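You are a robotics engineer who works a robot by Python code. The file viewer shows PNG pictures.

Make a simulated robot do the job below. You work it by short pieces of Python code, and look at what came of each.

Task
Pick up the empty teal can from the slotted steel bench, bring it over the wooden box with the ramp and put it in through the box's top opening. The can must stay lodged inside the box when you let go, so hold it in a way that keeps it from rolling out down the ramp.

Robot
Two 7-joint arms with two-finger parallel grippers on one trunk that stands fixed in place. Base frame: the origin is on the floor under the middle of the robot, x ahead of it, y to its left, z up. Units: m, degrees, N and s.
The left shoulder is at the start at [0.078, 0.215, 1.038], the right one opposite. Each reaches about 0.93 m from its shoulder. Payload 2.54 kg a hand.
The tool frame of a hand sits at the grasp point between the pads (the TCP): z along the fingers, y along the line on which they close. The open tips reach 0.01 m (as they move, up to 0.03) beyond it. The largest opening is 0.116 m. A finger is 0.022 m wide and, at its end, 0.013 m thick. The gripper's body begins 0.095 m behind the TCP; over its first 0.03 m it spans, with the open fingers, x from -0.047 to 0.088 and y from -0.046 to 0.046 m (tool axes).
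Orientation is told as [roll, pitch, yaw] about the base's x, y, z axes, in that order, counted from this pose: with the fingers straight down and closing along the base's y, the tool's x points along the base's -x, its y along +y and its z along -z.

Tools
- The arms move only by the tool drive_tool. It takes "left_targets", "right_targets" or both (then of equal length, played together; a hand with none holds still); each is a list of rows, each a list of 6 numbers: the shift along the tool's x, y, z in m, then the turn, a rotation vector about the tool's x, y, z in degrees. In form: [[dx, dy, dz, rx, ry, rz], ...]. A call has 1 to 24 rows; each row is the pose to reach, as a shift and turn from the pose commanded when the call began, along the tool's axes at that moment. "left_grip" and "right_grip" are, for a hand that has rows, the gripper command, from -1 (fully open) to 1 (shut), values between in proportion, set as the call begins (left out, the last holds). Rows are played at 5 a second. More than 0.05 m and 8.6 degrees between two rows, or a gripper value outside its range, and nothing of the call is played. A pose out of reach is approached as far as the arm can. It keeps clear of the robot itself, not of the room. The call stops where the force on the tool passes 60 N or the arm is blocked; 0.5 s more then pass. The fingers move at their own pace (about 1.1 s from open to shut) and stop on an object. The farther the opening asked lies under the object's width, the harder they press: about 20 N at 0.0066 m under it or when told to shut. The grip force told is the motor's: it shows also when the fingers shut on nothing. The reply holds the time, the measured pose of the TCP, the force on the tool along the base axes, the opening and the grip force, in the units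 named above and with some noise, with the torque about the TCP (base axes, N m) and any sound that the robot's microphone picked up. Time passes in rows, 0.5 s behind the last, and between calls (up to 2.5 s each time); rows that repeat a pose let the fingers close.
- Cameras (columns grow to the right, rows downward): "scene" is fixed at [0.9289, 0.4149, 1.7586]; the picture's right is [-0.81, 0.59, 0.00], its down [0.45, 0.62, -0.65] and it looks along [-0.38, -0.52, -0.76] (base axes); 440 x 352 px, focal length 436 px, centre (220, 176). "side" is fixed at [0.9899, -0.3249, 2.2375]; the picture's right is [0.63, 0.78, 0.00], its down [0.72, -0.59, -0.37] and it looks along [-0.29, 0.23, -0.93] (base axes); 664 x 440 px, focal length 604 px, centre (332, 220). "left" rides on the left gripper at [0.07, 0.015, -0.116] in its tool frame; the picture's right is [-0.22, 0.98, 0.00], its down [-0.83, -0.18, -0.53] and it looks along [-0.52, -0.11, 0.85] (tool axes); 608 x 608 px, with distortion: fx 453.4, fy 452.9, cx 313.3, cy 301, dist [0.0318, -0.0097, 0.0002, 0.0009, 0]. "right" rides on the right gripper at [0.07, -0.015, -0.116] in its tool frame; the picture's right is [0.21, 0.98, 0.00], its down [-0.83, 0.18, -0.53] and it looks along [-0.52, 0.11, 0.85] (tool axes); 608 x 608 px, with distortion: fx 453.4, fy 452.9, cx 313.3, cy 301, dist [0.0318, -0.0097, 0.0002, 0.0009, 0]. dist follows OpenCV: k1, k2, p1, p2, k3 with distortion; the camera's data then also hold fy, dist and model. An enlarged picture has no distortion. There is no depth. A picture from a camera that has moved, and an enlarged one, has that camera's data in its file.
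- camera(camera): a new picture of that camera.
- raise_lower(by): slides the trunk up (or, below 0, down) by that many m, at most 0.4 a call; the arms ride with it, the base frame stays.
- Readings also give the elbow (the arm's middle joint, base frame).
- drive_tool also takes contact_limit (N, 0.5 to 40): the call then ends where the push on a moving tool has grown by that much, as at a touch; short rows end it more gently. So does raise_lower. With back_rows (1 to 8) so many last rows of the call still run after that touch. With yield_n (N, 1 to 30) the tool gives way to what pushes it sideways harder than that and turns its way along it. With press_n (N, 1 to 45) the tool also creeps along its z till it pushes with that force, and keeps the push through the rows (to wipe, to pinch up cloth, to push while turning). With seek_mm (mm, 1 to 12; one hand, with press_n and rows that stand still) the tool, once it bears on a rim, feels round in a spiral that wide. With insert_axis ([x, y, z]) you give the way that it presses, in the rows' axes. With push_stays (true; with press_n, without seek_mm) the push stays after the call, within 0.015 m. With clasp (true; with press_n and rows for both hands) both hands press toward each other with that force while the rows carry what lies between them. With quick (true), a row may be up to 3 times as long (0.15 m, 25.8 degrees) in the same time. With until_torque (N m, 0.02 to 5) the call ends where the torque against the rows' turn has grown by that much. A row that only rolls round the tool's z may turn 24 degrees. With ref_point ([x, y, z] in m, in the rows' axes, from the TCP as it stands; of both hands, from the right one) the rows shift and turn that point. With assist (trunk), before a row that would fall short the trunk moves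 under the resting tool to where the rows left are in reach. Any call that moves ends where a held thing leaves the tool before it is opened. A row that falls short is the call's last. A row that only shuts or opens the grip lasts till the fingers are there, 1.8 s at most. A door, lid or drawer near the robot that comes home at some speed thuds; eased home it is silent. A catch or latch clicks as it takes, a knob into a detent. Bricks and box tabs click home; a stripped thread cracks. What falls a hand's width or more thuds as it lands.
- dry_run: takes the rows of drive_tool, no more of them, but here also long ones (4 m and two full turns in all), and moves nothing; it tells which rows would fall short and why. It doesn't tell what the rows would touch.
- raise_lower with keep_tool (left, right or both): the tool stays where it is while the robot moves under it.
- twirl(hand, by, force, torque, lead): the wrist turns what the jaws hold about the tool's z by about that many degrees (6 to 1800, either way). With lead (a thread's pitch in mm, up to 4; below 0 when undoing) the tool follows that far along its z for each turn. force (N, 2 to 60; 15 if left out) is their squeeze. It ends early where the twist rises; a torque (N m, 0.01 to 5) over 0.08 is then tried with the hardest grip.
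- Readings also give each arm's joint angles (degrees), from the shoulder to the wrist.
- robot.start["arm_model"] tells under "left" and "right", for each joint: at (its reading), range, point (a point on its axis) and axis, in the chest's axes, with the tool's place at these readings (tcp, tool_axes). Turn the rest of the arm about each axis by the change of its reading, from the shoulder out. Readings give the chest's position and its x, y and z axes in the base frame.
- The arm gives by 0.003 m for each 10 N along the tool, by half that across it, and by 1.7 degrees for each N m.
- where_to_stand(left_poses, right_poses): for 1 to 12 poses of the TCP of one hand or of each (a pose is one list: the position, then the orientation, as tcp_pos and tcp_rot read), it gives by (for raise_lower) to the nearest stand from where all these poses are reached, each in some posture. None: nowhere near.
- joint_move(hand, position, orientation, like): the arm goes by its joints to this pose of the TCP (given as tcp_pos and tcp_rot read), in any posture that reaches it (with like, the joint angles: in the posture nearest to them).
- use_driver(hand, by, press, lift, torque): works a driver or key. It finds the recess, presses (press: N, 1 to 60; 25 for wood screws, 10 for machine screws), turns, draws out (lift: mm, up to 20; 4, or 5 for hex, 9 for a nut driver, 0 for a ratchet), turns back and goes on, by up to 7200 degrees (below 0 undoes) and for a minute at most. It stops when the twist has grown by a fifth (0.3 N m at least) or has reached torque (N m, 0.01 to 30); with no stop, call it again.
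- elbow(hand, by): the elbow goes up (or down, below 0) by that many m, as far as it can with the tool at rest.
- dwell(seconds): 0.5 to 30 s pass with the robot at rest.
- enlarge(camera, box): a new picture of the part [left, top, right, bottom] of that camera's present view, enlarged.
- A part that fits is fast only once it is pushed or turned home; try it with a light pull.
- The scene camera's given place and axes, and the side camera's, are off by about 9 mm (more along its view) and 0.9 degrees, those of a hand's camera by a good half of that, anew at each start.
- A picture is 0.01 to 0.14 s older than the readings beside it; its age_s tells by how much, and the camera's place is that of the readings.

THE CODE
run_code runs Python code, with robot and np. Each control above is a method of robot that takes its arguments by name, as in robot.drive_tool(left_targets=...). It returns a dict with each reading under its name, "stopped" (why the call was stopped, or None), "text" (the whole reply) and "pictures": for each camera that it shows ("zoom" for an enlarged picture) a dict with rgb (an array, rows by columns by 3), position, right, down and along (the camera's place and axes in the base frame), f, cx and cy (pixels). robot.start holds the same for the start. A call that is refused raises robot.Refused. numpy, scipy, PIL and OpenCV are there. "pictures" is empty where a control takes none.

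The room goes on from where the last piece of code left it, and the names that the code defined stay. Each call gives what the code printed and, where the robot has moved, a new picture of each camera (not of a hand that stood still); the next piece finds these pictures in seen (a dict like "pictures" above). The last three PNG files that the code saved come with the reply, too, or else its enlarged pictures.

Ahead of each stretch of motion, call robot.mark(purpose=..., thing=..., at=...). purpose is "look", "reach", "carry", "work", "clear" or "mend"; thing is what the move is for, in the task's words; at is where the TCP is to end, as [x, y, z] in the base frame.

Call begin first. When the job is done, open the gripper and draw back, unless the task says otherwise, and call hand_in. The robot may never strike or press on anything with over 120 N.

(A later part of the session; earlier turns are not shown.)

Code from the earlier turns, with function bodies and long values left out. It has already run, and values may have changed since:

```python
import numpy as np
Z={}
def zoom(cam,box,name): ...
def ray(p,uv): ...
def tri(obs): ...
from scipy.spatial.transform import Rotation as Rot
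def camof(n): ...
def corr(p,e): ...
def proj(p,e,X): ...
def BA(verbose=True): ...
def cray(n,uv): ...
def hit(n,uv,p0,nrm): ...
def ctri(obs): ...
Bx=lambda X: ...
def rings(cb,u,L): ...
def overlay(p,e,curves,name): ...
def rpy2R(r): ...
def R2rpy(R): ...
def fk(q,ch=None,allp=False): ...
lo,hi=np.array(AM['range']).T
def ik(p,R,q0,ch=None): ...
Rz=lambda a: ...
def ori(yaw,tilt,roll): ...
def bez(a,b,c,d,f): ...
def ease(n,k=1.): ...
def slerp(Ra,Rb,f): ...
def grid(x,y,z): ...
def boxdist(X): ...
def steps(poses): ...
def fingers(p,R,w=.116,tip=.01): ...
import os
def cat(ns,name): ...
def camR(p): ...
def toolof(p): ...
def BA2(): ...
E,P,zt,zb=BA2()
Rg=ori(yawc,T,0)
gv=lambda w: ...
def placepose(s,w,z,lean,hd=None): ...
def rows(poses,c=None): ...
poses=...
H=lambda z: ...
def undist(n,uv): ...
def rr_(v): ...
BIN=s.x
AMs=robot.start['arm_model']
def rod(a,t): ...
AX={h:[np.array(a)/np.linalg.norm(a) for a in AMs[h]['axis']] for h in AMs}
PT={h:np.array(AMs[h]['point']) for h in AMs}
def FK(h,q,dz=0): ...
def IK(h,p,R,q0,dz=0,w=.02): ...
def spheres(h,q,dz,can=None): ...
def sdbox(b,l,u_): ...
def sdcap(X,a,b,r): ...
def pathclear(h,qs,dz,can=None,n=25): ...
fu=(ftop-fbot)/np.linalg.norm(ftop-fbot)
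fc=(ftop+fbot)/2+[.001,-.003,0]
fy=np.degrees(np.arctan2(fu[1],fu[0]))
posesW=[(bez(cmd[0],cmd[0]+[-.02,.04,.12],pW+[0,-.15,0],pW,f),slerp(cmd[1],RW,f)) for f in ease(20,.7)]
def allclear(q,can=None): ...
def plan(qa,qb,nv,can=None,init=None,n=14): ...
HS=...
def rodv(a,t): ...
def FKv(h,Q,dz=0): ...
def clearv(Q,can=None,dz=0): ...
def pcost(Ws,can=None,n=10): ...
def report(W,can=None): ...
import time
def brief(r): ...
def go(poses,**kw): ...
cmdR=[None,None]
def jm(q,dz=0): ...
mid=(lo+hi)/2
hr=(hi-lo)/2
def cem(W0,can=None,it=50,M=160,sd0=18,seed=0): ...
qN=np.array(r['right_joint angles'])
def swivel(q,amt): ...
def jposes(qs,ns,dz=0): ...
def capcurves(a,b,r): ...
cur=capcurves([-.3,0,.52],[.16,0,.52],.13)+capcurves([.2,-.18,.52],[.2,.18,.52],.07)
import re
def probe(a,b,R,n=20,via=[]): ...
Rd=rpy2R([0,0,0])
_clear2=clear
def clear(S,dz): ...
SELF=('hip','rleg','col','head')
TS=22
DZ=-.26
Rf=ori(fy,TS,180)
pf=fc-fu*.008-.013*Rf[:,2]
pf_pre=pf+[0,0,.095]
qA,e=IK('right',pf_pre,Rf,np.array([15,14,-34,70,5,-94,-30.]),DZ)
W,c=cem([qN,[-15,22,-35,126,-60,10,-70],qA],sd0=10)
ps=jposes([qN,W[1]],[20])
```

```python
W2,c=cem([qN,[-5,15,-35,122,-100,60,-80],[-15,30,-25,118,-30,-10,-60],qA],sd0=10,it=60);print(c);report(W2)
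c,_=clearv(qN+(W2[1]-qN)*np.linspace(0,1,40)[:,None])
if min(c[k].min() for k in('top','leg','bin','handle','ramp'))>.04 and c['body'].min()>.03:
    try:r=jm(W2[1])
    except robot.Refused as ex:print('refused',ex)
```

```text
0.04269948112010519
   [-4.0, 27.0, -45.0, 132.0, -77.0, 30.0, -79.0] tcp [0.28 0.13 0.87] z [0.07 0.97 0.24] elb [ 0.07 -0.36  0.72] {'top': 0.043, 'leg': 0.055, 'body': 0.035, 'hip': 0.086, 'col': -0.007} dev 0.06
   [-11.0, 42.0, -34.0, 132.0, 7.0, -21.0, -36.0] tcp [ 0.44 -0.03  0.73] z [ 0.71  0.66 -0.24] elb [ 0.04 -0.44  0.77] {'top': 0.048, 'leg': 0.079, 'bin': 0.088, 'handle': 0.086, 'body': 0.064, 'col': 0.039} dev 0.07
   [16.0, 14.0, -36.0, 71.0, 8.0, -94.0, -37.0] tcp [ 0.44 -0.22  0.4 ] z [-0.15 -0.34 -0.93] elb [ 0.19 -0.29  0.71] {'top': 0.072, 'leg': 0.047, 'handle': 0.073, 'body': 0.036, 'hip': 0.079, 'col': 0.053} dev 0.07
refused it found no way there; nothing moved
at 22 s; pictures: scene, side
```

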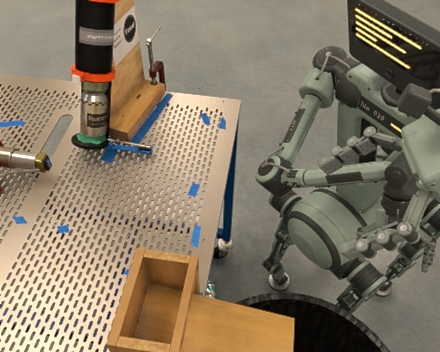

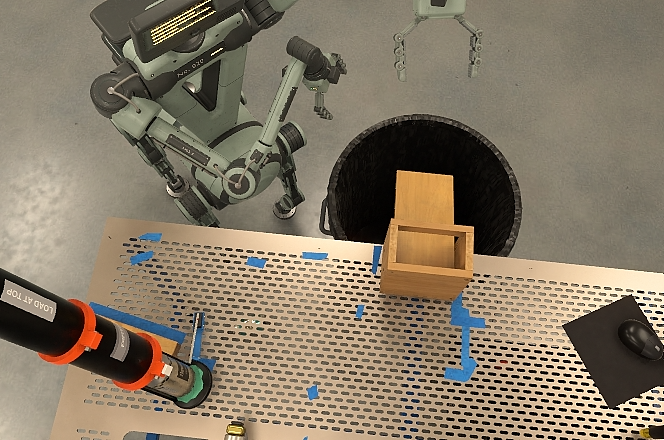

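```python
def Jac(h,q,dz=0):
    A=AMs[h];R=np.eye(3);p,Rt,ps=FK(h,q,dz);J=np.zeros((6,7))
    for i in range(7):
        a=R@AX[h][i];J[:,i]=np.r_[np.cross(a,p-ps[i]),a];R=R@rod(AX[h][i],np.radians(q[i]-A['at'][i]))
    return p,Rt,J
def sim(h,q,poses,dz=0,w=np.ones(7),k=0,thr=.8,km=0,sub=3):
    q=np.array(q,float);p0,R0_,_=FK(h,q,dz);out=[]
    for p1,R1 in poses:
        rv=Rot.from_matrix(R0_.T@R1).as_rotvec()
        for f in np.arange(1,sub+1)/sub:
            pt=p0+(p1-p0)*f;Rt=R0_@Rot.from_rotvec(rv*f).as_matrix()
            p,R,J=Jac(h,q,dz);e=np.r_[pt-p,Rot.from_matrix(Rt@R.T).as_rotvec()];Wi=np.diag(1/w)
            Jp=Wi@J.T@np.linalg.inv(J@Wi@J.T+1e-5*np.eye(6));x=(q-mid)/hr
            g=-k*np.sign(x)*np.maximum(abs(x)-thr,0)-km*x
            q=np.clip(q+np.degrees(Jp@e+(np.eye(7)-Jp@J)@g/sub),lo,hi)
        p0,R0_=p1,R1;out.append(q.copy())
    return np.array(out)
D=np.array([[153,10.1,-140.1,46.3,152.9,-115,21.8],[126.7,5.3,-118.2,82.4,109.8,-35.9,30.5],[116.1,-3.1,-119.9,69,107.9,-33.2,27.3],[129.6,2.7,-116.7,65.2,126.2,-44.2,76.2],[152.1,38.6,-118.4,60.2,135.7,-78.6,167.6]])
F=[FK('left',q)[:2] for q in D]
paths=[[(bez(F[0][0],F[0][0]+[.015,-.10,-.04],F[1][0]-.11*Rg[:,2],F[1][0],f),slerp(F[0][1],F[1][1],f)) for f in ease(16,.8)],
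[(F[1][0]+(F[2][0]-F[1][0])*f,F[2][1]) for f in ease(7)],poses[:9]+[F[3]],posesW[:-1]+[F[4]]]
for kw in(dict(),dict(k=.3),dict(k=1),dict(k=1,thr=.7),dict(km=.02),dict(w=np.array([1,1,1,1,.3,.3,.3])),dict(w=np.array([1,1,3,1,1,1,1]))):
    print(kw)
    for i in range(4):print('   ',np.round(sim('left',D[i],paths[i],**kw)[-1]-D[i+1],1))
```

```text
{}
    [  9.9  -7.1 -14.7  -0.   25.5  10.6 -13.3]
    [ 0.2 -0.1 -0.3  0.   0.4  0.2 -0.1]
    [ 0.4 -0.2 -0.6  0.   0.9  0.3 -0.3]
    [  7.7  -4.8 -18.5  -0.   15.4   4.8  -6.7]
{'k': 0.3}
    [ 4.3 -2.6 -6.1  0.   8.9  4.7 -3.8]
    [-0.  0.  0.  0. -0. -0.  0.]
    [ 0.2 -0.1 -0.4  0.   0.6  0.2 -0.2]
    [ 3.4 -1.7 -7.8  0.   6.2  2.2 -2.6]
{'k': 1}
    [ 0.6 -0.4 -0.9  0.   1.2  0.7 -0.5]
    [-0.4  0.2  0.6  0.  -0.8 -0.4  0.2]
    [ 0.  -0.  -0.1  0.   0.1  0.  -0. ]
    [ 0.8 -0.4 -1.8  0.   1.4  0.5 -0.6]
{'k': 1, 'thr': 0.7}
    [ -9.    3.6  12.4   0.  -13.6  -9.6   3.4]
    [ -5.4   2.6   8.8   0.  -10.7  -6.1   2.3]
    [ -6.6   2.5  11.8   0.  -14.5  -6.4   4.8]
    [ -7.4   2.1  15.4   0.  -11.2  -4.8   4.1]
{'km': 0.02}
    [ 3.6 -2.1 -5.1  0.   7.3  3.9 -3. ]
    [-2.3  1.2  3.7  0.  -4.8 -2.5  1.2]
    [-3.5  1.5  6.2  0.  -7.9 -3.3  2.9]
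    [ 0.2 -0.1 -0.5  0.   0.4  0.1 -0.1]
{'w': array([1. , 1. , 1. , 1. , 0.3, 0.3, 0.3])}
    [ 11.7  -8.9 -17.6  -0.   32.8  12.3 -18. ]
    [ 0.5 -0.3 -0.8  0.   1.1  0.6 -0.3]
    [-0.4  0.2  0.7  0.  -0.9 -0.4  0.4]
    [ 2.6 -1.2 -5.8  0.   4.6  1.7 -1.9]
{'w': array([1, 1, 3, 1, 1, 1, 1])}
    [ 11.5  -8.6 -17.1  -0.   31.7  12.1 -17.3]
    [-0.2  0.1  0.3  0.  -0.5 -0.2  0.1]
    [ 0.9 -0.5 -1.6  0.   2.2  0.8 -0.9]
    [ 3.9 -2.  -8.9  0.   7.1  2.5 -3. ]
at 22 s; pictures: none, as the robot has not moved
```

```python
def Jacv(Q,dz):
    h='right';A=AMs[h];ch=np.array([.0478,0,1.038+dz]);N=len(Q);R=np.tile(np.eye(3),(N,1,1));t=np.zeros((N,3));ps=[];ax=[]
    for i in range(7):
        p=PT[h][i];ps.append(R@p+t+ch);ax.append(R@AX[h][i]);Ri=rodv(AX[h][i],np.radians(Q[:,i]-A['at'][i]));t=t+np.einsum('nij,nj->ni',R,p-Ri@p);R=R@Ri
    p=R@np.array(A['tcp'])+t+ch;ps=np.stack(ps,1);ax=np.stack(ax,1)
    return p,R@np.array(A['tool_axes']).T,np.concatenate([np.cross(ax,p[:,None]-ps),ax],2).transpose(0,2,1)
def rvv(M):return .5*np.stack([M[...,2,1]-M[...,1,2],M[...,0,2]-M[...,2,0],M[...,1,0]-M[...,0,1]],-1)
def simv(q0,Pp,Rr,dz,k=1.3,sub=2):
    M,n=Pp.shape[:2];Q=np.tile(q0,(M,1)).astype(float);out=[];err=[]
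    for j in range(n):
        for s in range(sub):
            p,R,J=Jacv(Q,dz);e=np.concatenate([Pp[:,j]-p,rvv(Rr[:,j]@R.transpose(0,2,1))],1)/(sub-s)
            Jp=J.transpose(0,2,1)@np.linalg.inv(J@J.transpose(0,2,1)+1e-4*np.eye(6));x=(Q-mid)/hr;g=-k/sub*np.sign(x)*np.maximum(abs(x)-.8,0)
            Q=np.clip(Q+np.degrees((Jp@(e[...,None]-J@g[...,None]))[...,0]+g),lo,hi)
        out.append(Q)
    return np.stack(out,1)
from scipy.special import comb
def bzv(C,f):
    m=C.shape[1]-1;B=np.array([comb(m,i)*f**i*(1-f)**(m-i) for i in range(m+1)]).T;return np.einsum('fi,mij->mfj',B,C)
HS_open=HS.copy()
MARG=dict(hip=.04,rleg=.04,col=.0,head=.03,body=.04,left=.06)
def evalC(C,dz,n,can=None,k=1.3):
    M=len(C);Qr=bzv(C,ease(n,.5));p,R,_=FKv('right',Qr.reshape(-1,7),dz);p=p.reshape(M,n,3);R=R.reshape(M,n,3,3)
    Q=simv(C[0,0],p,R,dz,k);c,pp=clearv(Q.reshape(-1,7),can,dz);cost=np.zeros(M)
    for kk,v in c.items():
        x=np.maximum(0,MARG.get(kk,.07)-v.reshape(M,-1));cost+=(x**2).mean(1)*6+(x**2).max(1)*4
    cost+=(np.maximum(0,np.linalg.norm(pp.reshape(M,n,3)-p,axis=2)-.003)**2).sum(1)*20
    dq=np.diff(np.concatenate([C[:,:1],Q],1),axis=1)
    cost+=np.linalg.norm(np.diff(p,axis=1),axis=-1).sum(1)*.003+np.linalg.norm(dq,axis=2).sum(1)*1e-5+(np.maximum(0,abs(dq)-14)**2).sum((1,2))*1e-5
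    return cost,Q,p,R,{kk:v.reshape(M,n) for kk,v in c.items()}
def cem2(C0,dz,n=30,can=None,it=30,M=100,sd0=15,seed=0):
    g=np.random.default_rng(seed);C0=np.array(C0,float);mu=C0[1:-1].copy();sd=np.full(mu.shape,sd0*1.)
    for i in range(it):
        V=mu+sd*g.standard_normal((M,)+mu.shape);V[0]=mu
        C=np.concatenate([np.tile(C0[:1],(M,1,1)),V,np.tile(C0[-1:],(M,1,1))],1);c=evalC(C,dz,n,can)[0];e=V[np.argsort(c)[:M//8]]
        sd=.6*sd+.4*np.sqrt(((e-mu)**2).mean(0));mu=e.mean(0)
    return np.vstack([C0[:1],mu,C0[-1:]])
def show(C,dz,n=30,can=None,st=3,k=1.3):
    cost,Q,p,R,c=evalC(np.array(C)[None],dz,n,can,k);print('cost',cost[0],{k:round(float(v.min()),3) for k,v in c.items() if v.min()<.08})
    for j in list(range(st-1,n,st)):print('  ',np.round(Q[0,j]).astype(int).tolist(),np.round(p[0,j],2),'elb',np.round(FK('right',Q[0,j],dz)[2][3],2),{k:round(float(v[0,j]),3) for k,v in c.items() if v[0,j]<.055})
t0=time.time()
for ro,q0 in((0,[55,10,-118,65,-120,50,0]),(180,[55,10,-118,65,-120,50,130]),(0,[55,10,-118,65,60,-50,-160]),(180,[55,10,-118,65,60,-50,0])):
    q,e=IK('right',pf+[0,0,.075],ori(fy,TS,ro),np.array(q0,float),-.25);print(ro,np.round(q),round(e,2),{k:round(float(v[0]),3) for k,v in clearv(q[None],None,-.25)[0].items() if v[0]<.08})
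CA=cem2([qN,[10,-5,-40,120,-110,50,-90],[-30,35,-30,135,-40,10,-70],[-10,30,-25,110,0,-40,-40],qA],-.15);show(CA,-.15);print(time.time()-t0)
```

```text
0 [  57.   21. -120.   64. -110.   63.   -5.] 0.0 {'leg': 0.013, 'rleg': 0.072, 'col': 0.063}
180 [  50.   23. -107.   64. -120.   69.  172.] 0.02 {'leg': -0.013, 'rleg': 0.072, 'col': 0.067}
0 [  68.   12. -147.   68.   83.  -48. -172.] 13.15 {'leg': 0.06, 'rleg': 0.069, 'col': 0.051}
180 [  57.   21. -120.   64.   70.  -63.   -5.] 0.0 {'leg': 0.013, 'rleg': 0.072, 'col': 0.063}
cost 0.007787316630317633 {'top': 0.073, 'leg': 0.063, 'bin': 0.063, 'body': 0.03, 'hip': 0.072, 'col': -0.001, 'left': 0.069}
   [57, -7, -52, 118, -100, 93, -102] [0.26 0.22 0.8 ] elb [ 0.37 -0.15  0.71] {'col': 0.014}
   [29, 4, -38, 131, -90, 79, -101] [0.24 0.16 0.82] elb [ 0.26 -0.23  0.59] {'body': 0.037, 'col': 0.034}
   [-1, 12, -25, 139, -78, 67, -99] [0.24 0.09 0.82] elb [ 0.09 -0.28  0.54] {'body': 0.055, 'col': 0.029}
   [-24, 11, -14, 141, -63, 56, -90] [0.28 0.02 0.82] elb [-0.05 -0.28  0.57] {'col': 0.038}
   [-33, 7, -8, 138, -52, 38, -69] [ 0.37 -0.05  0.78] elb [-0.1  -0.26  0.59] {'body': 0.055, 'col': 0.043}
   [-28, 13, -9, 130, -45, 5, -43] [ 0.48 -0.12  0.66] elb [-0.07 -0.29  0.58] {'col': 0.053}
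   [-14, 24, -19, 118, -22, -30, -31] [ 0.55 -0.17  0.51] elb [ 0.02 -0.35  0.57] {'body': 0.044}
   [0, 21, -24, 103, -2, -56, -32] [ 0.56 -0.18  0.38] elb [ 0.09 -0.33  0.56] {'body': 0.044}
   [9, 15, -28, 86, 5, -79, -36] [ 0.51 -0.19  0.29] elb [ 0.15 -0.3   0.56] {'body': 0.033}
   [14, 12, -32, 71, 4, -95, -40] [ 0.44 -0.22  0.25] elb [ 0.18 -0.28  0.56] {'body': 0.032, 'col': 0.049}
3.511409044265747
at 22 s; pictures: none, as the robot has not moved
```

```python
r=robot.raise_lower(by=-.05);brief(r)
if r['stopped'] is None and r['right_joint angles'][1]<-17:
    r=robot.raise_lower(by=-.11);brief(r)
print(r['chest position'])
```

```text
stopped None
  time 23.7
  left_tcp_pos [0.6225, 0.2405, 1.2794]
  left_tcp_rot [-0.4, 47.2, 144.6]
  left_contact_force [0.1, 1.3, -0.4]
  left_width 0.1159
  left_gripper_force 0.0
  left_joint angles [152.4, 38.3, -119.3, 59.8, 136.4, -78.6, 167.2]
  left_elbow [0.2179, 0.42, 1.2389]
  right_tcp_pos [0.3251, 0.2523, 0.8546]
  right_tcp_rot [14.7, -14.5, 29.8]
  right_contact_force [-0.5, 0.5, 0.2]
  right_width 0.1163
  right_gripper_force 0.0
  right_joint angles [65.2, -19.4, -60.4, 103.7, -121.2, 112.5, -108.5]
  right_elbow [0.3748, -0.0802, 0.8584]
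  trunk travel left (down, up) [-0.224, 0.065]
  stopped None
  time 25.6
  left_tcp_pos [0.6228, 0.2404, 1.1681]
  left_tcp_rot [-0.4, 47.2, 144.6]
  left_contact_force [0.6, 0.3, 0.2]
  left_width 0.1159
  left_gripper_force 0.1
  left_joint angles [152.3, 38.2, -119.0, 59.7, 136.3, -78.7, 167.2]
  left_elbow [0.2207, 0.4182, 1.1256]
  right_tcp_pos [0.3247, 0.2533, 0.7455]
  right_tcp_rot [14.7, -14.5, 29.7]
  right_contact_force [-0.2, -0.6, 0.7]
  right_width 0.1163
  right_gripper_force 0.0
  right_joint angles [65.3, -19.5, -60.3, 103.7, -121.1, 112.6, -108.4]
  right_elbow [0.376, -0.0824, 0.7491]
  trunk travel left (down, up) [-0.114, 0.175]
[0.0476, 0.0002, 0.8761]
at 26 s; pictures: scene, right, left, side
```

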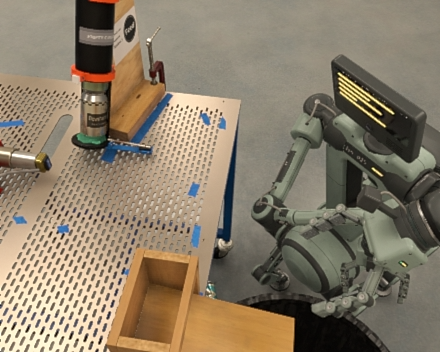

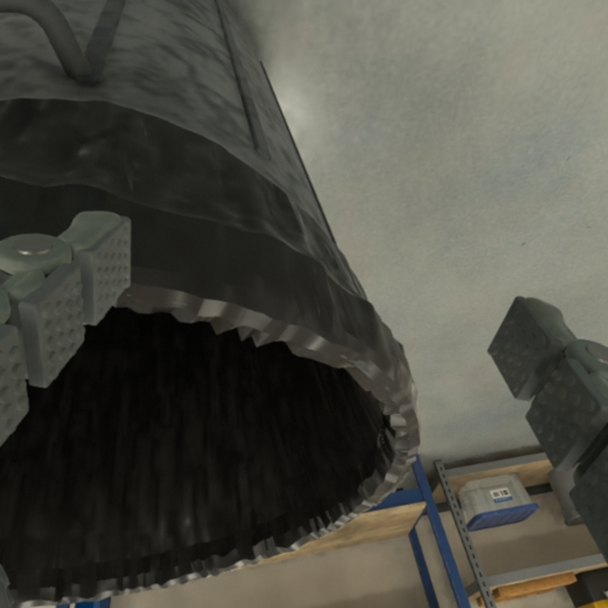

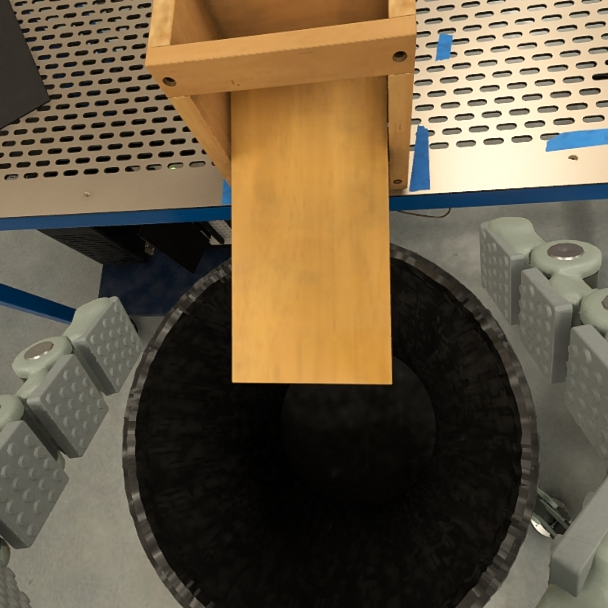

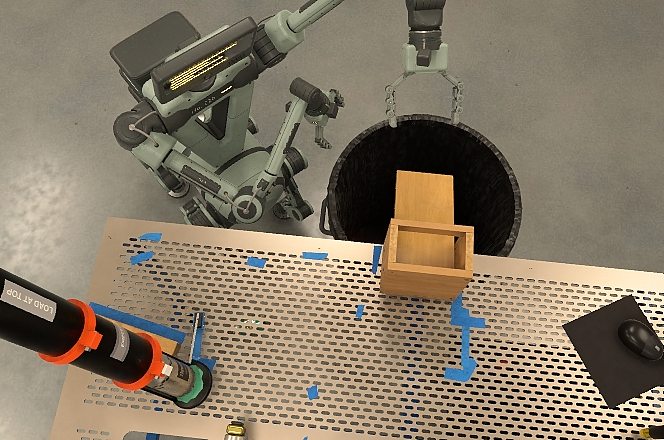

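```python
zoom('scene',[190,215,330,327],'scene_knee');zoom('side',[170,140,340,250],'side_knee');zoom('left',[470,430,608,568],'left_knee')
```

```text
scene_knee (352, 440, 3) {'position': array([0.9289, 0.4149, 1.7586]), 'right': array([-0.8081,  0.589 ,  0.    ]), 'down': array([ 0.4486,  0.6154, -0.6481]), 'along': array([-0.3818, -0.5238, -0.7615]), 'f': 1369.5, 'cx': 94.3, 'cy': -122.6, 'age_s': 0.046}
side_knee (440, 664, 3) {'position': array([ 0.9899, -0.3249,  2.2375]), 'right': array([0.6301, 0.7765, 0.    ]), 'down': array([ 0.721 , -0.5851, -0.3713]), 'along': array([-0.2883,  0.234 , -0.9285]), 'f': 2360.9, 'cx': 632.8, 'cy': 317.6, 'age_s': 0.041}
left_knee (608, 608, 3) {'position': array([0.5835, 0.2498, 1.2996]), 'right': array([-0.6814, -0.714 , -0.1609]), 'down': array([-0.6737,  0.6977, -0.2433]), 'along': array([ 0.286 , -0.0574, -0.9565]), 'f': 2019.7, 'cx': -686.7, 'cy': -567.0, 'age_s': 0.023}
at 26 s; pictures: scene_knee.png, side_knee.png, left_knee.png
```

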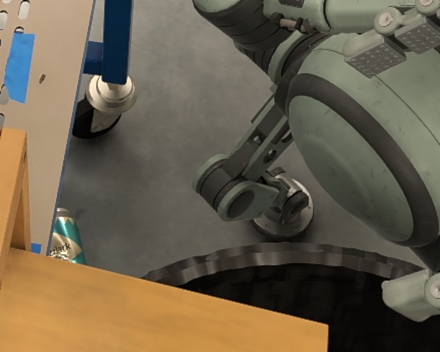

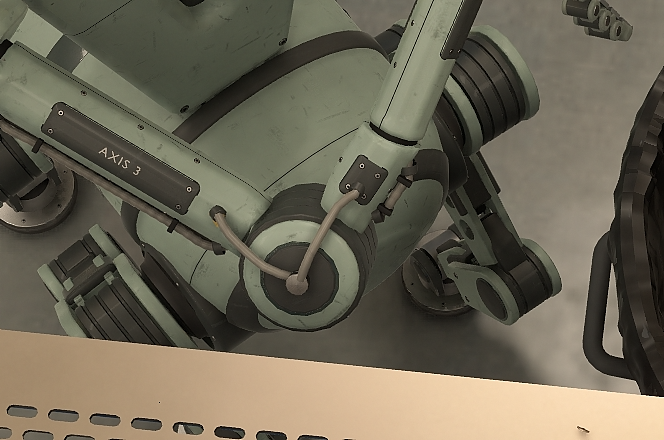

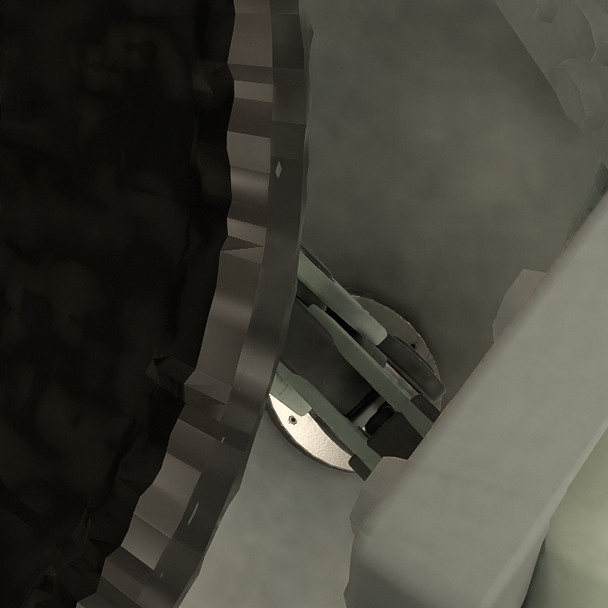

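```python
o1,d1=cray('side_knee',(490,297));o2,d2=cray('scene_knee',(240,205));o1=o1*[1,-1,1];d1=d1*[1,-1,1]
t=np.linalg.lstsq(np.c_[d1,-d2],o2-o1,rcond=None)[0];print('knee',o1+d1*t[0],o2+d2*t[1])
_clear3=clear
def clear(S,dz):
    o=_clear3(S,dz);X=S[:,:3]
    o['rleg']=np.minimum(sdcap(X,[.1,-.145,.28],[.31,-.145,.15],.05),sdcap(X,[.1,.145,.28],[.31,.145,.15],.05))-S[:,3];return o
dz=-.161;qN=np.array(r['right_joint angles']);qW=np.array(r['left_joint angles'])
cmdR[:]=[np.array(r['right_tcp_pos']),rpy2R(r['right_tcp_rot'])]
TS=20;DZ=-.245;Rf=ori(fy,TS,180);pf=fc-fu*.008-.013*Rf[:,2];pf_pre=pf+[0,0,.085]
qA,e=IK('right',pf_pre,Rf,np.array([15,15,-36,70,5,-94,-30.]),DZ)
CA=cem2(np.vstack([qN,CA[1:-1],qA]),dz,n=40,sd0=8);show(CA,dz,n=40,st=2)
for k in(.7,3):show(CA,dz,n=40,st=40,k=k)
_,QA,pA,RA,_=evalC(CA[None],dz,40);PA=list(zip(pA[0],RA[0]))
def stepsR(poses):
    ps=[tuple(cmdR)]+poses
    return round(max(np.linalg.norm(a[0]-b[0]) for a,b in zip(ps,ps[1:])),3),round(max(np.degrees(Rot.from_matrix(a[1].T@b[1]).magnitude()) for a,b in zip(ps,ps[1:])),2)
print(stepsR(PA));print(np.round(rows(PA,cmdR),0)[3::4,3:])
print(robot.dry_run(right_targets=rows(PA[:24],cmdR))['text'])
```

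```text
knee [ 0.2745 -0.1251  0.1509] [ 0.2775 -0.1268  0.1503]
cost 0.008021327875245917 {'top': 0.07, 'leg': 0.065, 'bin': 0.059, 'body': 0.032, 'hip': 0.067, 'rleg': 0.042, 'col': -0.002, 'left': 0.059}
   [65, -13, -56, 111, -105, 101, -101] [0.28 0.24 0.78] elb [ 0.39 -0.12  0.75] {'col': 0.004}
   [57, -7, -49, 118, -95, 91, -99] [0.25 0.22 0.82] elb [ 0.38 -0.16  0.7 ] {'col': 0.015}
   [43, -1, -40, 126, -89, 84, -98] [0.25 0.18 0.84] elb [ 0.33 -0.2   0.63] {'col': 0.025}
   [27, 5, -32, 132, -83, 77, -97] [0.25 0.13 0.84] elb [ 0.25 -0.23  0.57] {'body': 0.035, 'col': 0.036}
   [10, 9, -25, 136, -77, 71, -96] [0.26 0.09 0.83] elb [ 0.16 -0.26  0.54] {'body': 0.04, 'col': 0.044}
   [-5, 11, -19, 139, -71, 66, -94] [0.26 0.06 0.82] elb [ 0.06 -0.27  0.53] {'body': 0.052, 'col': 0.042}
   [-18, 11, -14, 140, -65, 61, -90] [0.27 0.03 0.81] elb [-0.01 -0.27  0.54] {'col': 0.044}
   [-27, 9, -10, 140, -58, 56, -84] [0.3 0.  0.8] elb [-0.06 -0.27  0.56] {'body': 0.054, 'col': 0.045}
   [-31, 7, -7, 138, -52, 49, -74] [ 0.33 -0.03  0.78] elb [-0.09 -0.25  0.57] {'body': 0.05, 'col': 0.042}
   [-33, 6, -6, 135, -48, 38, -63] [ 0.38 -0.07  0.75] elb [-0.09 -0.25  0.57] {'body': 0.046, 'col': 0.04}
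   [-31, 6, -6, 131, -45, 24, -50] [ 0.44 -0.1   0.7 ] elb [-0.09 -0.25  0.57] {'body': 0.047, 'col': 0.041}
   [-27, 10, -9, 126, -40, 6, -38] [ 0.49 -0.13  0.64] elb [-0.06 -0.28  0.56] {'body': 0.043, 'col': 0.048}
   [-20, 16, -13, 121, -31, -12, -29] [ 0.53 -0.15  0.57] elb [-0.02 -0.31  0.55] {'body': 0.036}
   [-12, 19, -17, 114, -19, -29, -25] [ 0.57 -0.17  0.5 ] elb [ 0.03 -0.32  0.55] {'body': 0.042}
   [-5, 19, -20, 107, -8, -43, -25] [ 0.58 -0.17  0.43] elb [ 0.07 -0.32  0.54] {'body': 0.039}
   [2, 17, -22, 99, -1, -55, -26] [ 0.58 -0.17  0.37] elb [ 0.11 -0.31  0.54] {'body': 0.048}
   [7, 15, -24, 91, 4, -67, -29] [ 0.56 -0.18  0.32] elb [ 0.14 -0.3   0.54] {'body': 0.036, 'col': 0.055}
   [10, 14, -26, 83, 5, -76, -32] [ 0.53 -0.18  0.28] elb [ 0.16 -0.29  0.54] {'body': 0.033, 'col': 0.052}
   [13, 13, -29, 74, 6, -84, -36] [ 0.49 -0.2   0.24] elb [ 0.17 -0.28  0.55] {'body': 0.033, 'col': 0.05}
   [14, 12, -32, 67, 5, -89, -40] [ 0.44 -0.22  0.21] elb [ 0.18 -0.28  0.55] {'body': 0.032, 'rleg': 0.042, 'col': 0.049}
cost 0.017179727864172434 {'leg': 0.041, 'bin': 0.059, 'body': 0.009, 'hip': 0.06, 'rleg': 0.042, 'col': -0.005, 'left': 0.059}
   [17, 16, -40, 67, 12, -88, -35] [ 0.44 -0.22  0.21] elb [ 0.19 -0.3   0.56] {'leg': 0.043, 'body': 0.044, 'rleg': 0.042}
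cost 0.02757891323129044 {'top': 0.025, 'leg': 0.031, 'bin': 0.06, 'body': 0.01, 'hip': 0.05, 'rleg': 0.042, 'col': 0.004, 'left': 0.06}
   [11, 6, -21, 67, -5, -89, -47] [ 0.44 -0.22  0.21] elb [ 0.16 -0.25  0.54] {'body': 0.012, 'hip': 0.05, 'rleg': 0.042, 'col': 0.039}
(np.float64(0.044), np.float64(11.16))
[[ -37.   12.    9.]
 [ -70.   22.   32.]
 [ -93.   32.   61.]
 [-114.   50.   90.]
 [-138.   77.  116.]
 [-164.  108.  136.]
 [  57.  -38.  -44.]
 [  38.  -15.  -30.]
 [  25.   12.  -28.]
 [  16.   38.  -33.]]
every row is in reach
at 26 s; pictures: scene, side
```

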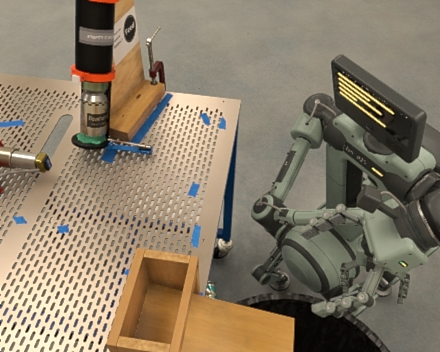

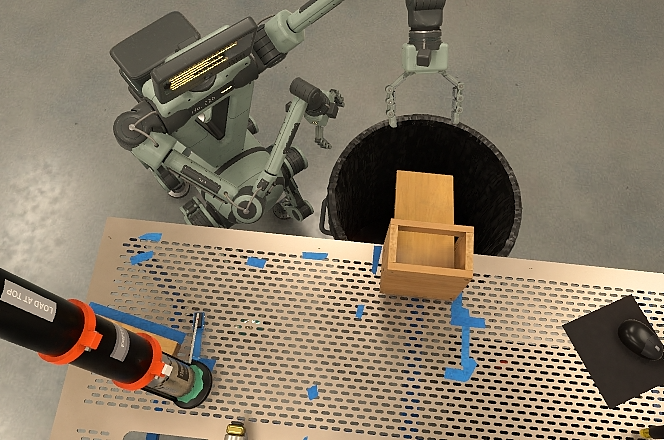

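```python
Z['right_b']=seen['right']
for uv in[(160,315),(300,345),(400,400),(415,450),(330,530)]:
    X=hit('right_b',undist('right_b',uv),*H(.684));print(X,np.linalg.norm(X[:2]-BIN[:2]))
def clear(S,dz):
    o=_clear3(S,dz);X=S[:,:3]
    o['rleg']=np.minimum(sdcap(X,[.1,-.145,.26],[.295,-.145,.13],.045),sdcap(X,[.1,.145,.26],[.295,.145,.13],.045))-S[:,3];return o
for d_ in(-.2,-.245):
    C_=cem2(CA,d_,n=48,sd0=8);show(C_,d_,n=48,st=6)
    for k in(.7,3):show(C_,d_,n=48,st=48,k=k)
    globals()['C%d'%round(-d_*1000)]=C_
```

```text
[0.4166 0.2516 0.684 ] 0.24714203316078717
[0.3986 0.3262 0.684 ] 0.2559289662208521
[0.408  0.4357 0.684 ] 0.27263170424529853
[0.457  0.5262 0.684 ] 0.2861452351372981
[0.6511 0.6235 0.684 ] 0.304452409773118
cost 0.009513531771683407 {'leg': 0.067, 'bin': 0.049, 'body': 0.031, 'hip': 0.066, 'rleg': 0.048, 'col': -0.003, 'left': 0.062}
   [44, -3, -46, 122, -87, 86, -82] [0.22 0.19 0.77] elb [ 0.33 -0.18  0.6 ] {'col': 0.021}
   [-2, 14, -28, 136, -71, 67, -72] [0.23 0.09 0.75] elb [ 0.08 -0.29  0.5 ] {'col': -0.001}
   [-35, 18, -13, 141, -58, 54, -65] [0.26 0.01 0.71] elb [-0.1  -0.32  0.55] {'col': 0.019}
   [-40, 12, -5, 136, -48, 34, -48] [ 0.37 -0.07  0.66] elb [-0.13 -0.29  0.56] {'col': 0.052}
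   [-25, 17, -10, 124, -38, -7, -25] [ 0.51 -0.16  0.55] elb [-0.05 -0.31  0.52] {'body': 0.042}
   [-4, 19, -19, 107, -10, -47, -21] [ 0.58 -0.19  0.39] elb [ 0.07 -0.32  0.5 ] {'body': 0.046}
   [9, 14, -24, 87, 3, -75, -28] [ 0.54 -0.19  0.26] elb [ 0.15 -0.29  0.5 ] {'body': 0.033, 'col': 0.052}
   [14, 12, -32, 67, 5, -89, -40] [ 0.44 -0.22  0.18] elb [ 0.18 -0.28  0.51] {'body': 0.031, 'rleg': 0.048, 'col': 0.048}
cost 0.01826826497386057 {'leg': 0.042, 'bin': 0.048, 'body': 0.007, 'hip': 0.06, 'rleg': 0.048, 'col': -0.006, 'left': 0.062}
   [17, 16, -40, 67, 12, -88, -35] [ 0.44 -0.22  0.18] elb [ 0.19 -0.3   0.52] {'leg': 0.045, 'body': 0.044, 'rleg': 0.048, 'col': 0.055}
cost 0.020542269708963674 {'top': 0.063, 'leg': 0.031, 'bin': 0.049, 'body': 0.009, 'hip': 0.049, 'rleg': 0.048, 'col': -0.002, 'left': 0.062}
   [11, 6, -21, 67, -5, -89, -47] [ 0.44 -0.22  0.18] elb [ 0.16 -0.24  0.5 ] {'body': 0.01, 'hip': 0.049, 'rleg': 0.048, 'col': 0.038}
cost 0.009118311259103042 {'leg': 0.067, 'bin': 0.05, 'body': 0.032, 'hip': 0.066, 'rleg': 0.039, 'col': -0.003, 'left': 0.06}
   [43, -2, -47, 123, -89, 85, -89] [0.22 0.19 0.72] elb [ 0.33 -0.19  0.55] {'col': 0.022}
   [-2, 15, -30, 137, -77, 65, -81] [0.23 0.1  0.7 ] elb [ 0.08 -0.3   0.45] {'col': 0.001}
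   [-34, 20, -16, 142, -68, 49, -73] [0.26 0.03 0.65] elb [-0.09 -0.33  0.51] {'col': 0.017}
   [-38, 13, -9, 136, -57, 32, -56] [ 0.37 -0.05  0.61] elb [-0.12 -0.29  0.51] {'col': 0.052}
   [-23, 16, -13, 124, -46, -5, -29] [ 0.51 -0.14  0.52] elb [-0.04 -0.31  0.47] {'body': 0.041}
   [-2, 19, -22, 107, -13, -44, -23] [ 0.6  -0.17  0.37] elb [ 0.08 -0.32  0.46] {'body': 0.045}
   [10, 13, -25, 86, 2, -72, -30] [ 0.56 -0.18  0.22] elb [ 0.15 -0.29  0.46] {'body': 0.033, 'col': 0.052}
   [14, 12, -32, 67, 5, -89, -40] [ 0.44 -0.22  0.13] elb [ 0.18 -0.28  0.46] {'body': 0.032, 'rleg': 0.039, 'col': 0.049}
cost 0.017330014396052362 {'leg': 0.041, 'bin': 0.05, 'body': 0.01, 'hip': 0.062, 'rleg': 0.039, 'col': -0.005, 'left': 0.06}
   [17, 16, -40, 67, 12, -88, -35] [ 0.44 -0.22  0.13] elb [ 0.19 -0.3   0.47] {'leg': 0.043, 'body': 0.044, 'rleg': 0.039}
cost 0.02044271239301464 {'leg': 0.029, 'bin': 0.051, 'body': 0.009, 'hip': 0.049, 'rleg': 0.039, 'col': -0.0, 'left': 0.06}
   [11, 6, -21, 67, -5, -89, -47] [ 0.44 -0.22  0.13] elb [ 0.16 -0.24  0.45] {'body': 0.011, 'hip': 0.049, 'rleg': 0.039, 'col': 0.038}
at 26 s; pictures: none, as the robot has not moved
```

```python
def briefR(r):
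    for k in r:
        if k.startswith(('right_','stopped','time','chest position')) and 'torque' not in k:print(' ',k,r[k])
    for l in r['text'].split('\n'):
        if not l.startswith(('left_','right_','chest','time','trunk')):print('  >',l)
def goR(poses,**kw):
    r=robot.drive_tool(right_targets=rows(poses,cmdR),**kw)
    if r['stopped'] is None: cmdR[:]=[poses[-1][0].copy(),poses[-1][1].copy()]
    else: cmdR[:]=[np.array(r['right_tcp_pos']),rpy2R(r['right_tcp_rot'])]
    briefR(r);return r
def resample(C,dz,dp=.035,da=8.0):
    f=np.linspace(0,1,400);p,R,_=FKv('right',bzv(np.array(C)[None],f)[0],dz)
    a=np.degrees(Rot.from_matrix(R[:-1].transpose(0,2,1)@R[1:]).magnitude());s=np.r_[0,np.cumsum(np.maximum(a/da,np.linalg.norm(np.diff(p,axis=0),axis=1)/dp))]
    n=int(np.ceil(s[-1]));ff=np.interp(np.arange(1,n+1)/n*s[-1],s,f);p,R,_=FKv('right',bzv(np.array(C)[None],ff)[0],dz);return list(zip(p,R))
def predict(q,poses,dz,can=None,k=1.3,st=4):
    Q=simv(np.array(q),np.array([p for p,R in poses])[None],np.array([R for p,R in poses])[None],dz,k)[0];c,_=clearv(Q,can,dz)
    print('min',{k:round(float(v.min()),3) for k,v in c.items() if v.min()<.08})
    for j in sorted(set(range(st-1,len(Q),st))|{len(Q)-1}):print('  ',j+1,np.round(Q[j]).astype(int).tolist(),np.round(poses[j][0],2),'elb',np.round(FK('right',Q[j],dz)[2][3],2),{k:round(float(v[j]),3) for k,v in c.items() if v[j]<.055})
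    return Q,c
r=robot.raise_lower(by=-.04);briefR(r)
dz=r['chest position'][2]-1.038;cmdR[:]=[np.array(r['right_tcp_pos']),rpy2R(r['right_tcp_rot'])]
PA=resample((C200+CA)/2,dz);print(len(PA),stepsR(PA));QA,c=predict(r['right_joint angles'],PA,dz,st=2)
d=robot.dry_run(right_targets=rows(PA[:24],cmdR))['text'];print(d)
if 'every row' in d and r['stopped'] is None and min(c[k][:18].min() for k in('top','leg','bin','handle'))>.035:
    r=goR(PA[:18],right_grip=gv(.098));print(np.round(QA[17],1))
```

```text
stopped None
  time 26.7
  right_tcp_pos [0.3248, 0.2517, 0.7056]
  right_tcp_rot [14.9, -14.5, 29.9]
  right_contact_force [0.0, 0.0, -0.6]
  right_width 0.1163
  right_gripper_force 0.0
  right_joint angles [65.3, -19.4, -60.3, 103.7, -121.1, 112.6, -108.5]
  right_elbow [0.3773, -0.0815, 0.71]
  chest position [0.0477, 0.0003, 0.8358]
47 (np.float64(0.034), np.float64(7.96))
min {'leg': 0.059, 'bin': 0.04, 'body': 0.027, 'hip': 0.062, 'rleg': 0.048, 'col': -0.002, 'left': 0.06}
   2 [67, -14, -58, 109, -106, 102, -99] [0.28 0.25 0.73] elb [ 0.39 -0.11  0.71] {'col': 0.003}
   4 [63, -9, -55, 114, -97, 93, -94] [0.25 0.23 0.75] elb [ 0.39 -0.14  0.69] {'col': 0.011}
   6 [54, -5, -49, 119, -92, 88, -91] [0.24 0.21 0.77] elb [ 0.37 -0.17  0.64] {'col': 0.018}
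   8 [44, 0, -44, 124, -87, 83, -89] [0.24 0.18 0.78] elb [ 0.33 -0.2   0.59] {'col': 0.025}
   10 [32, 4, -38, 128, -82, 78, -87] [0.24 0.15 0.79] elb [ 0.28 -0.23  0.55] {'body': 0.044, 'col': 0.034}
   12 [19, 9, -33, 133, -78, 73, -86] [0.24 0.12 0.78] elb [ 0.21 -0.26  0.51] {'body': 0.045, 'col': 0.034}
   14 [6, 13, -28, 136, -74, 68, -85] [0.25 0.09 0.77] elb [ 0.13 -0.28  0.5 ] {'col': 0.024}
   16 [-7, 15, -22, 139, -69, 63, -83] [0.25 0.07 0.76] elb [ 0.05 -0.3   0.5 ] {'col': 0.019}
   18 [-19, 17, -17, 140, -64, 59, -81] [0.26 0.04 0.75] elb [-0.01 -0.31  0.51] {'col': 0.022}
   20 [-28, 16, -13, 140, -59, 55, -77] [0.27 0.01 0.74] elb [-0.06 -0.31  0.53] {'col': 0.031}
   22 [-34, 14, -10, 139, -53, 50, -72] [ 0.3  -0.01  0.73] elb [-0.1  -0.3   0.54] {'col': 0.051}
   24 [-36, 12, -8, 138, -49, 43, -65] [ 0.34 -0.04  0.71] elb [-0.11 -0.29  0.55] {'col': 0.051}
   26 [-36, 11, -6, 135, -46, 34, -57] [ 0.38 -0.07  0.68] elb [-0.11 -0.28  0.55] {'col': 0.049}
   28 [-34, 10, -6, 132, -43, 24, -49] [ 0.42 -0.1   0.65] elb [-0.1  -0.28  0.54] {'col': 0.048}
   30 [-30, 12, -7, 128, -40, 11, -40] [ 0.47 -0.13  0.61] elb [-0.08 -0.28  0.53] {'body': 0.049, 'col': 0.05}
   32 [-25, 14, -10, 124, -35, -3, -33] [ 0.51 -0.15  0.56] elb [-0.05 -0.3   0.52] {'body': 0.04}
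   34 [-19, 17, -13, 119, -27, -17, -29] [ 0.54 -0.17  0.5 ] elb [-0.01 -0.31  0.51] {'body': 0.04}
   36 [-12, 18, -16, 114, -17, -31, -26] [ 0.57 -0.18  0.45] elb [ 0.03 -0.32  0.5 ] {'body': 0.044}
   38 [-5, 17, -18, 107, -8, -45, -26] [ 0.58 -0.18  0.39] elb [ 0.07 -0.31  0.5 ] {'body': 0.04}
   40 [1, 15, -20, 99, -2, -58, -28] [ 0.58 -0.18  0.33] elb [ 0.11 -0.3   0.5 ] {'body': 0.042, 'col': 0.055}
   42 [7, 13, -22, 90, 2, -70, -30] [ 0.55 -0.18  0.27] elb [ 0.14 -0.28  0.5 ] {'body': 0.03, 'col': 0.051}
   44 [10, 11, -24, 81, 3, -79, -34] [ 0.52 -0.19  0.23] elb [ 0.16 -0.28  0.5 ] {'body': 0.027, 'col': 0.048}
   46 [13, 11, -28, 71, 3, -86, -39] [ 0.47 -0.21  0.19] elb [ 0.17 -0.27  0.5 ] {'body': 0.029, 'col': 0.047}
   47 [14, 11, -30, 67, 3, -89, -42] [ 0.44 -0.22  0.17] elb [ 0.18 -0.27  0.5 ] {'body': 0.028, 'rleg': 0.048, 'col': 0.047}
every row is in reach
  stopped None
  time 30.8
  right_tcp_pos [0.2581, 0.0392, 0.7461]
  right_tcp_rot [165.3, 63.3, 76.4]
  right_contact_force [0.7, -1.0, 0.3]
  right_width 0.0979
  right_gripper_force 0.1
  right_joint angles [-18.0, 19.8, -19.1, 139.8, -61.8, 55.8, -83.2]
  right_elbow [-0.0055, -0.3264, 0.5155]
  chest position [0.0478, -0.0, 0.8374]
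  > right joints allow a turn about the tool's z of: [360.0, -90.0]
[-19.1  16.5 -17.2 140.1 -64.   59.  -80.9]
at 31 s; pictures: scene, right, left, side
```

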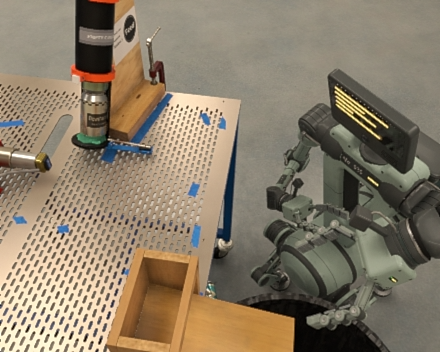

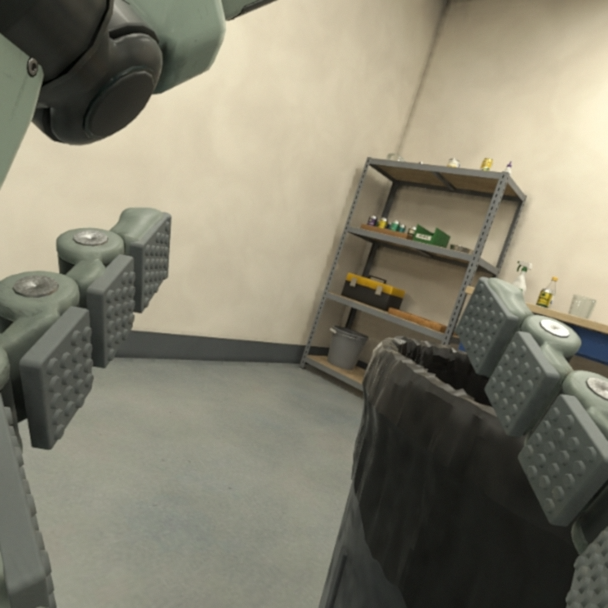

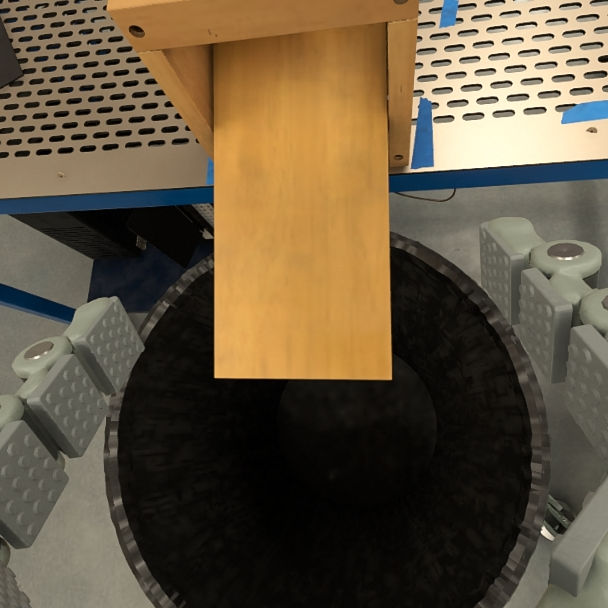

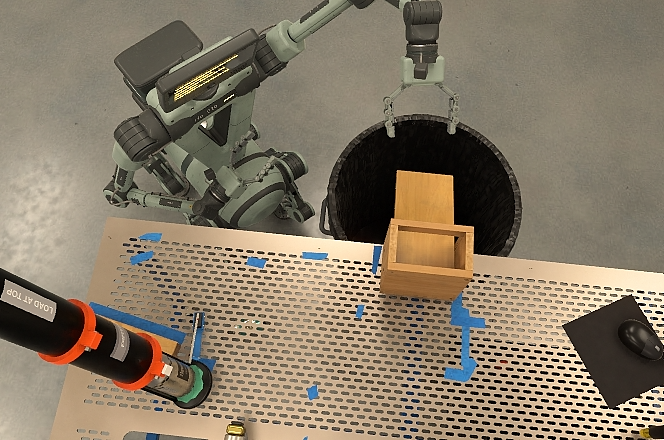

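```python
q18=np.array(r['right_joint angles']);P1=PA[:18];Pstart=(np.array([0.3248,0.2517,0.7056]),rpy2R([14.9,-14.5,29.9]))
CB=cem2([q18,[-34,18,-10,135,-45,25,-60],[-15,22,-15,115,-15,-25,-35],[8,17,-26,90,5,-70,-32],qA],dz,n=30,sd0=6)
PB=resample(CB,dz);print(len(PB),stepsR(PB));QB,c=predict(q18,PB,dz,st=2)
for k in(.7,3):predict(q18,PB,dz,k=k,st=99)
d=robot.dry_run(right_targets=rows(PB[:24],cmdR))['text'];print(d)
n1=int(np.argmax(QB[:,5]<-50))+1;print(n1)
if 'every row' in d and min(c[k][:n1].min() for k in('top','leg','bin','handle'))>.045:
    r=goR(PB[:n1]);print(np.round(QB[n1-1],1));predict(r['right_joint angles'],PB[n1:],dz,st=2)
```

```text
29 (np.float64(0.035), np.float64(7.91))
min {'leg': 0.067, 'handle': 0.074, 'body': 0.032, 'hip': 0.067, 'rleg': 0.047, 'col': 0.04}
   2 [-23, 17, -17, 137, -58, 50, -79] [0.3  0.02 0.74] elb [-0.03 -0.31  0.52] {'col': 0.053}
   4 [-26, 14, -14, 135, -55, 43, -74] [0.34 0.   0.72] elb [-0.05 -0.3   0.52] {'col': 0.049}
   6 [-28, 13, -13, 133, -53, 34, -67] [ 0.38 -0.02  0.69] elb [-0.07 -0.29  0.52] {'col': 0.047}
   8 [-29, 12, -12, 131, -51, 25, -60] [ 0.42 -0.05  0.66] elb [-0.07 -0.28  0.53] {'col': 0.048}
   10 [-28, 14, -13, 129, -49, 13, -51] [ 0.45 -0.08  0.62] elb [-0.07 -0.29  0.53] {'body': 0.049, 'col': 0.052}
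   12 [-26, 17, -15, 127, -44, -1, -43] [ 0.48 -0.1   0.58] elb [-0.05 -0.31  0.53] {'body': 0.042}
   14 [-22, 21, -18, 125, -36, -15, -37] [ 0.51 -0.12  0.53] elb [-0.03 -0.34  0.52] {'body': 0.036}
   16 [-16, 23, -21, 121, -25, -27, -34] [ 0.53 -0.14  0.48] elb [ 0.   -0.35  0.52] {'body': 0.037}
   18 [-10, 23, -23, 117, -13, -40, -32] [ 0.54 -0.15  0.43] elb [ 0.04 -0.34  0.51] {'body': 0.047}
   20 [-4, 21, -24, 111, -3, -53, -32] [ 0.55 -0.15  0.39] elb [ 0.07 -0.33  0.51] {'body': 0.043}
   22 [3, 17, -24, 103, 4, -66, -33] [ 0.55 -0.15  0.34] elb [ 0.11 -0.31  0.5 ] {'body': 0.047}
   24 [9, 14, -25, 93, 7, -78, -34] [ 0.54 -0.16  0.29] elb [ 0.15 -0.29  0.5 ] {'body': 0.036, 'col': 0.053}
   26 [13, 12, -28, 81, 7, -86, -36] [ 0.51 -0.18  0.24] elb [ 0.17 -0.28  0.51] {'body': 0.035, 'col': 0.05}
   28 [14, 12, -31, 71, 6, -89, -39] [ 0.47 -0.21  0.19] elb [ 0.18 -0.28  0.51] {'body': 0.034, 'col': 0.049}
   29 [14, 12, -32, 67, 5, -89, -40] [ 0.44 -0.22  0.17] elb [ 0.18 -0.28  0.51] {'body': 0.032, 'rleg': 0.047, 'col': 0.049}
min {'leg': 0.067, 'handle': 0.074, 'body': 0.032, 'hip': 0.067, 'rleg': 0.047, 'col': 0.04}
   29 [14, 12, -32, 67, 5, -89, -40] [ 0.44 -0.22  0.17] elb [ 0.18 -0.28  0.51] {'body': 0.032, 'rleg': 0.047, 'col': 0.049}
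min {'leg': 0.067, 'handle': 0.074, 'body': 0.032, 'hip': 0.067, 'rleg': 0.047, 'col': 0.04}
   29 [14, 12, -32, 67, 5, -89, -40] [ 0.44 -0.22  0.17] elb [ 0.18 -0.28  0.51] {'body': 0.032, 'rleg': 0.047, 'col': 0.049}
every row is in reach
20
  stopped None
  time 35.4
  right_tcp_pos [0.5528, -0.1477, 0.3841]
  right_tcp_rot [-45.6, -23.1, 76.2]
  right_contact_force [0.2, 0.3, 0.5]
  right_width 0.0979
  right_gripper_force 0.2
  right_joint angles [-3.7, 20.4, -24.1, 110.6, -3.9, -52.1, -31.4]
  right_elbow [0.0753, -0.327, 0.5082]
  chest position [0.0478, -0.0, 0.8378]
  > right joints allow a turn about the tool's z of: [60.0, -240.0]
[ -3.8  20.7 -23.7 111.4  -3.2 -52.9 -32. ]
min {'leg': 0.066, 'body': 0.033, 'hip': 0.067, 'rleg': 0.047, 'col': 0.049}
   2 [3, 17, -24, 103, 4, -66, -32] [ 0.55 -0.15  0.34] elb [ 0.12 -0.31  0.5 ] {'body': 0.048}
   4 [9, 14, -26, 93, 7, -78, -34] [ 0.54 -0.16  0.29] elb [ 0.15 -0.29  0.5 ] {'body': 0.037, 'col': 0.053}
   6 [13, 13, -28, 81, 7, -86, -36] [ 0.51 -0.18  0.24] elb [ 0.17 -0.28  0.51] {'body': 0.036, 'col': 0.05}
   8 [15, 12, -31, 71, 6, -89, -39] [ 0.47 -0.21  0.19] elb [ 0.18 -0.28  0.51] {'body': 0.034, 'col': 0.049}
   9 [14, 12, -32, 67, 6, -89, -40] [ 0.44 -0.22  0.17] elb [ 0.18 -0.28  0.51] {'body': 0.033, 'rleg': 0.047, 'col': 0.049}
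at 35 s; pictures: scene, right, side
```

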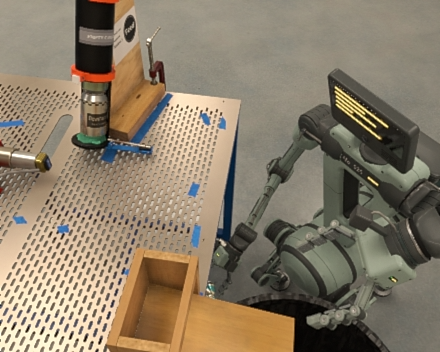

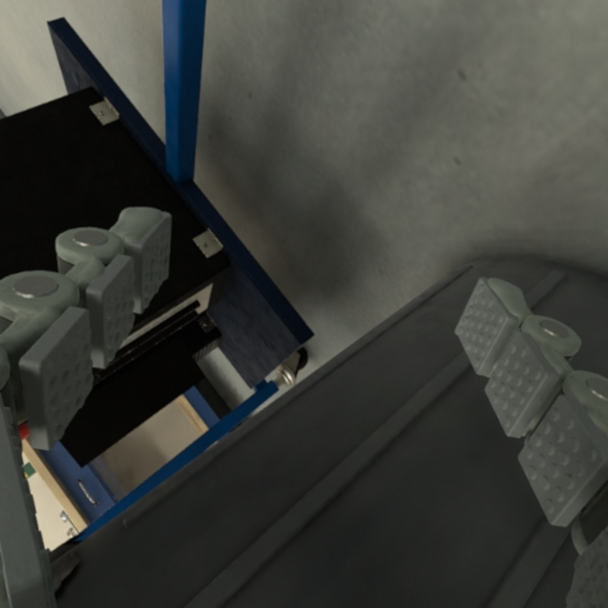

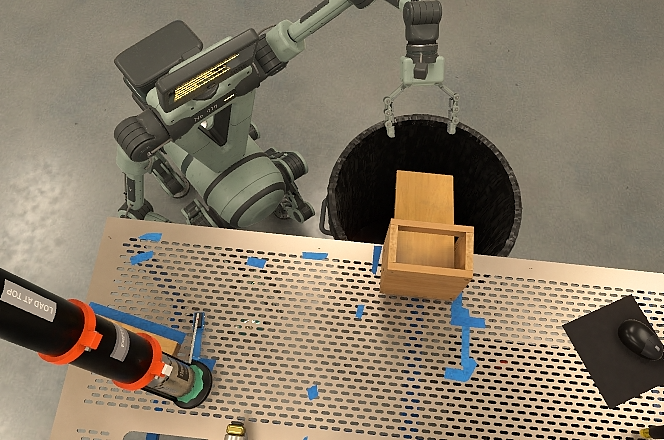

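```python
d=robot.dry_run(right_targets=rows(PB[n1:],cmdR))['text'];print(d)
if 'every row' in d:
    r=goR(PB[n1:]);print(np.round(QB[-1],1))
```

```text
every row is in reach
  stopped None
  time 37.7
  right_tcp_pos [0.4448, -0.2234, 0.1716]
  right_tcp_rot [-0.2, 19.9, 66.0]
  right_contact_force [-0.4, 0.1, -0.2]
  right_width 0.0979
  right_gripper_force 0.0
  right_joint angles [14.9, 12.2, -33.0, 65.9, 5.7, -88.2, -39.3]
  right_elbow [0.1819, -0.2777, 0.5102]
  chest position [0.0477, -0.0, 0.8378]
  > right joints allow a turn about the tool's z of: [120.0, -150.0]
[ 14.4  12.1 -32.2  67.    5.3 -89.1 -40. ]
at 38 s; pictures: scene, right, side
```

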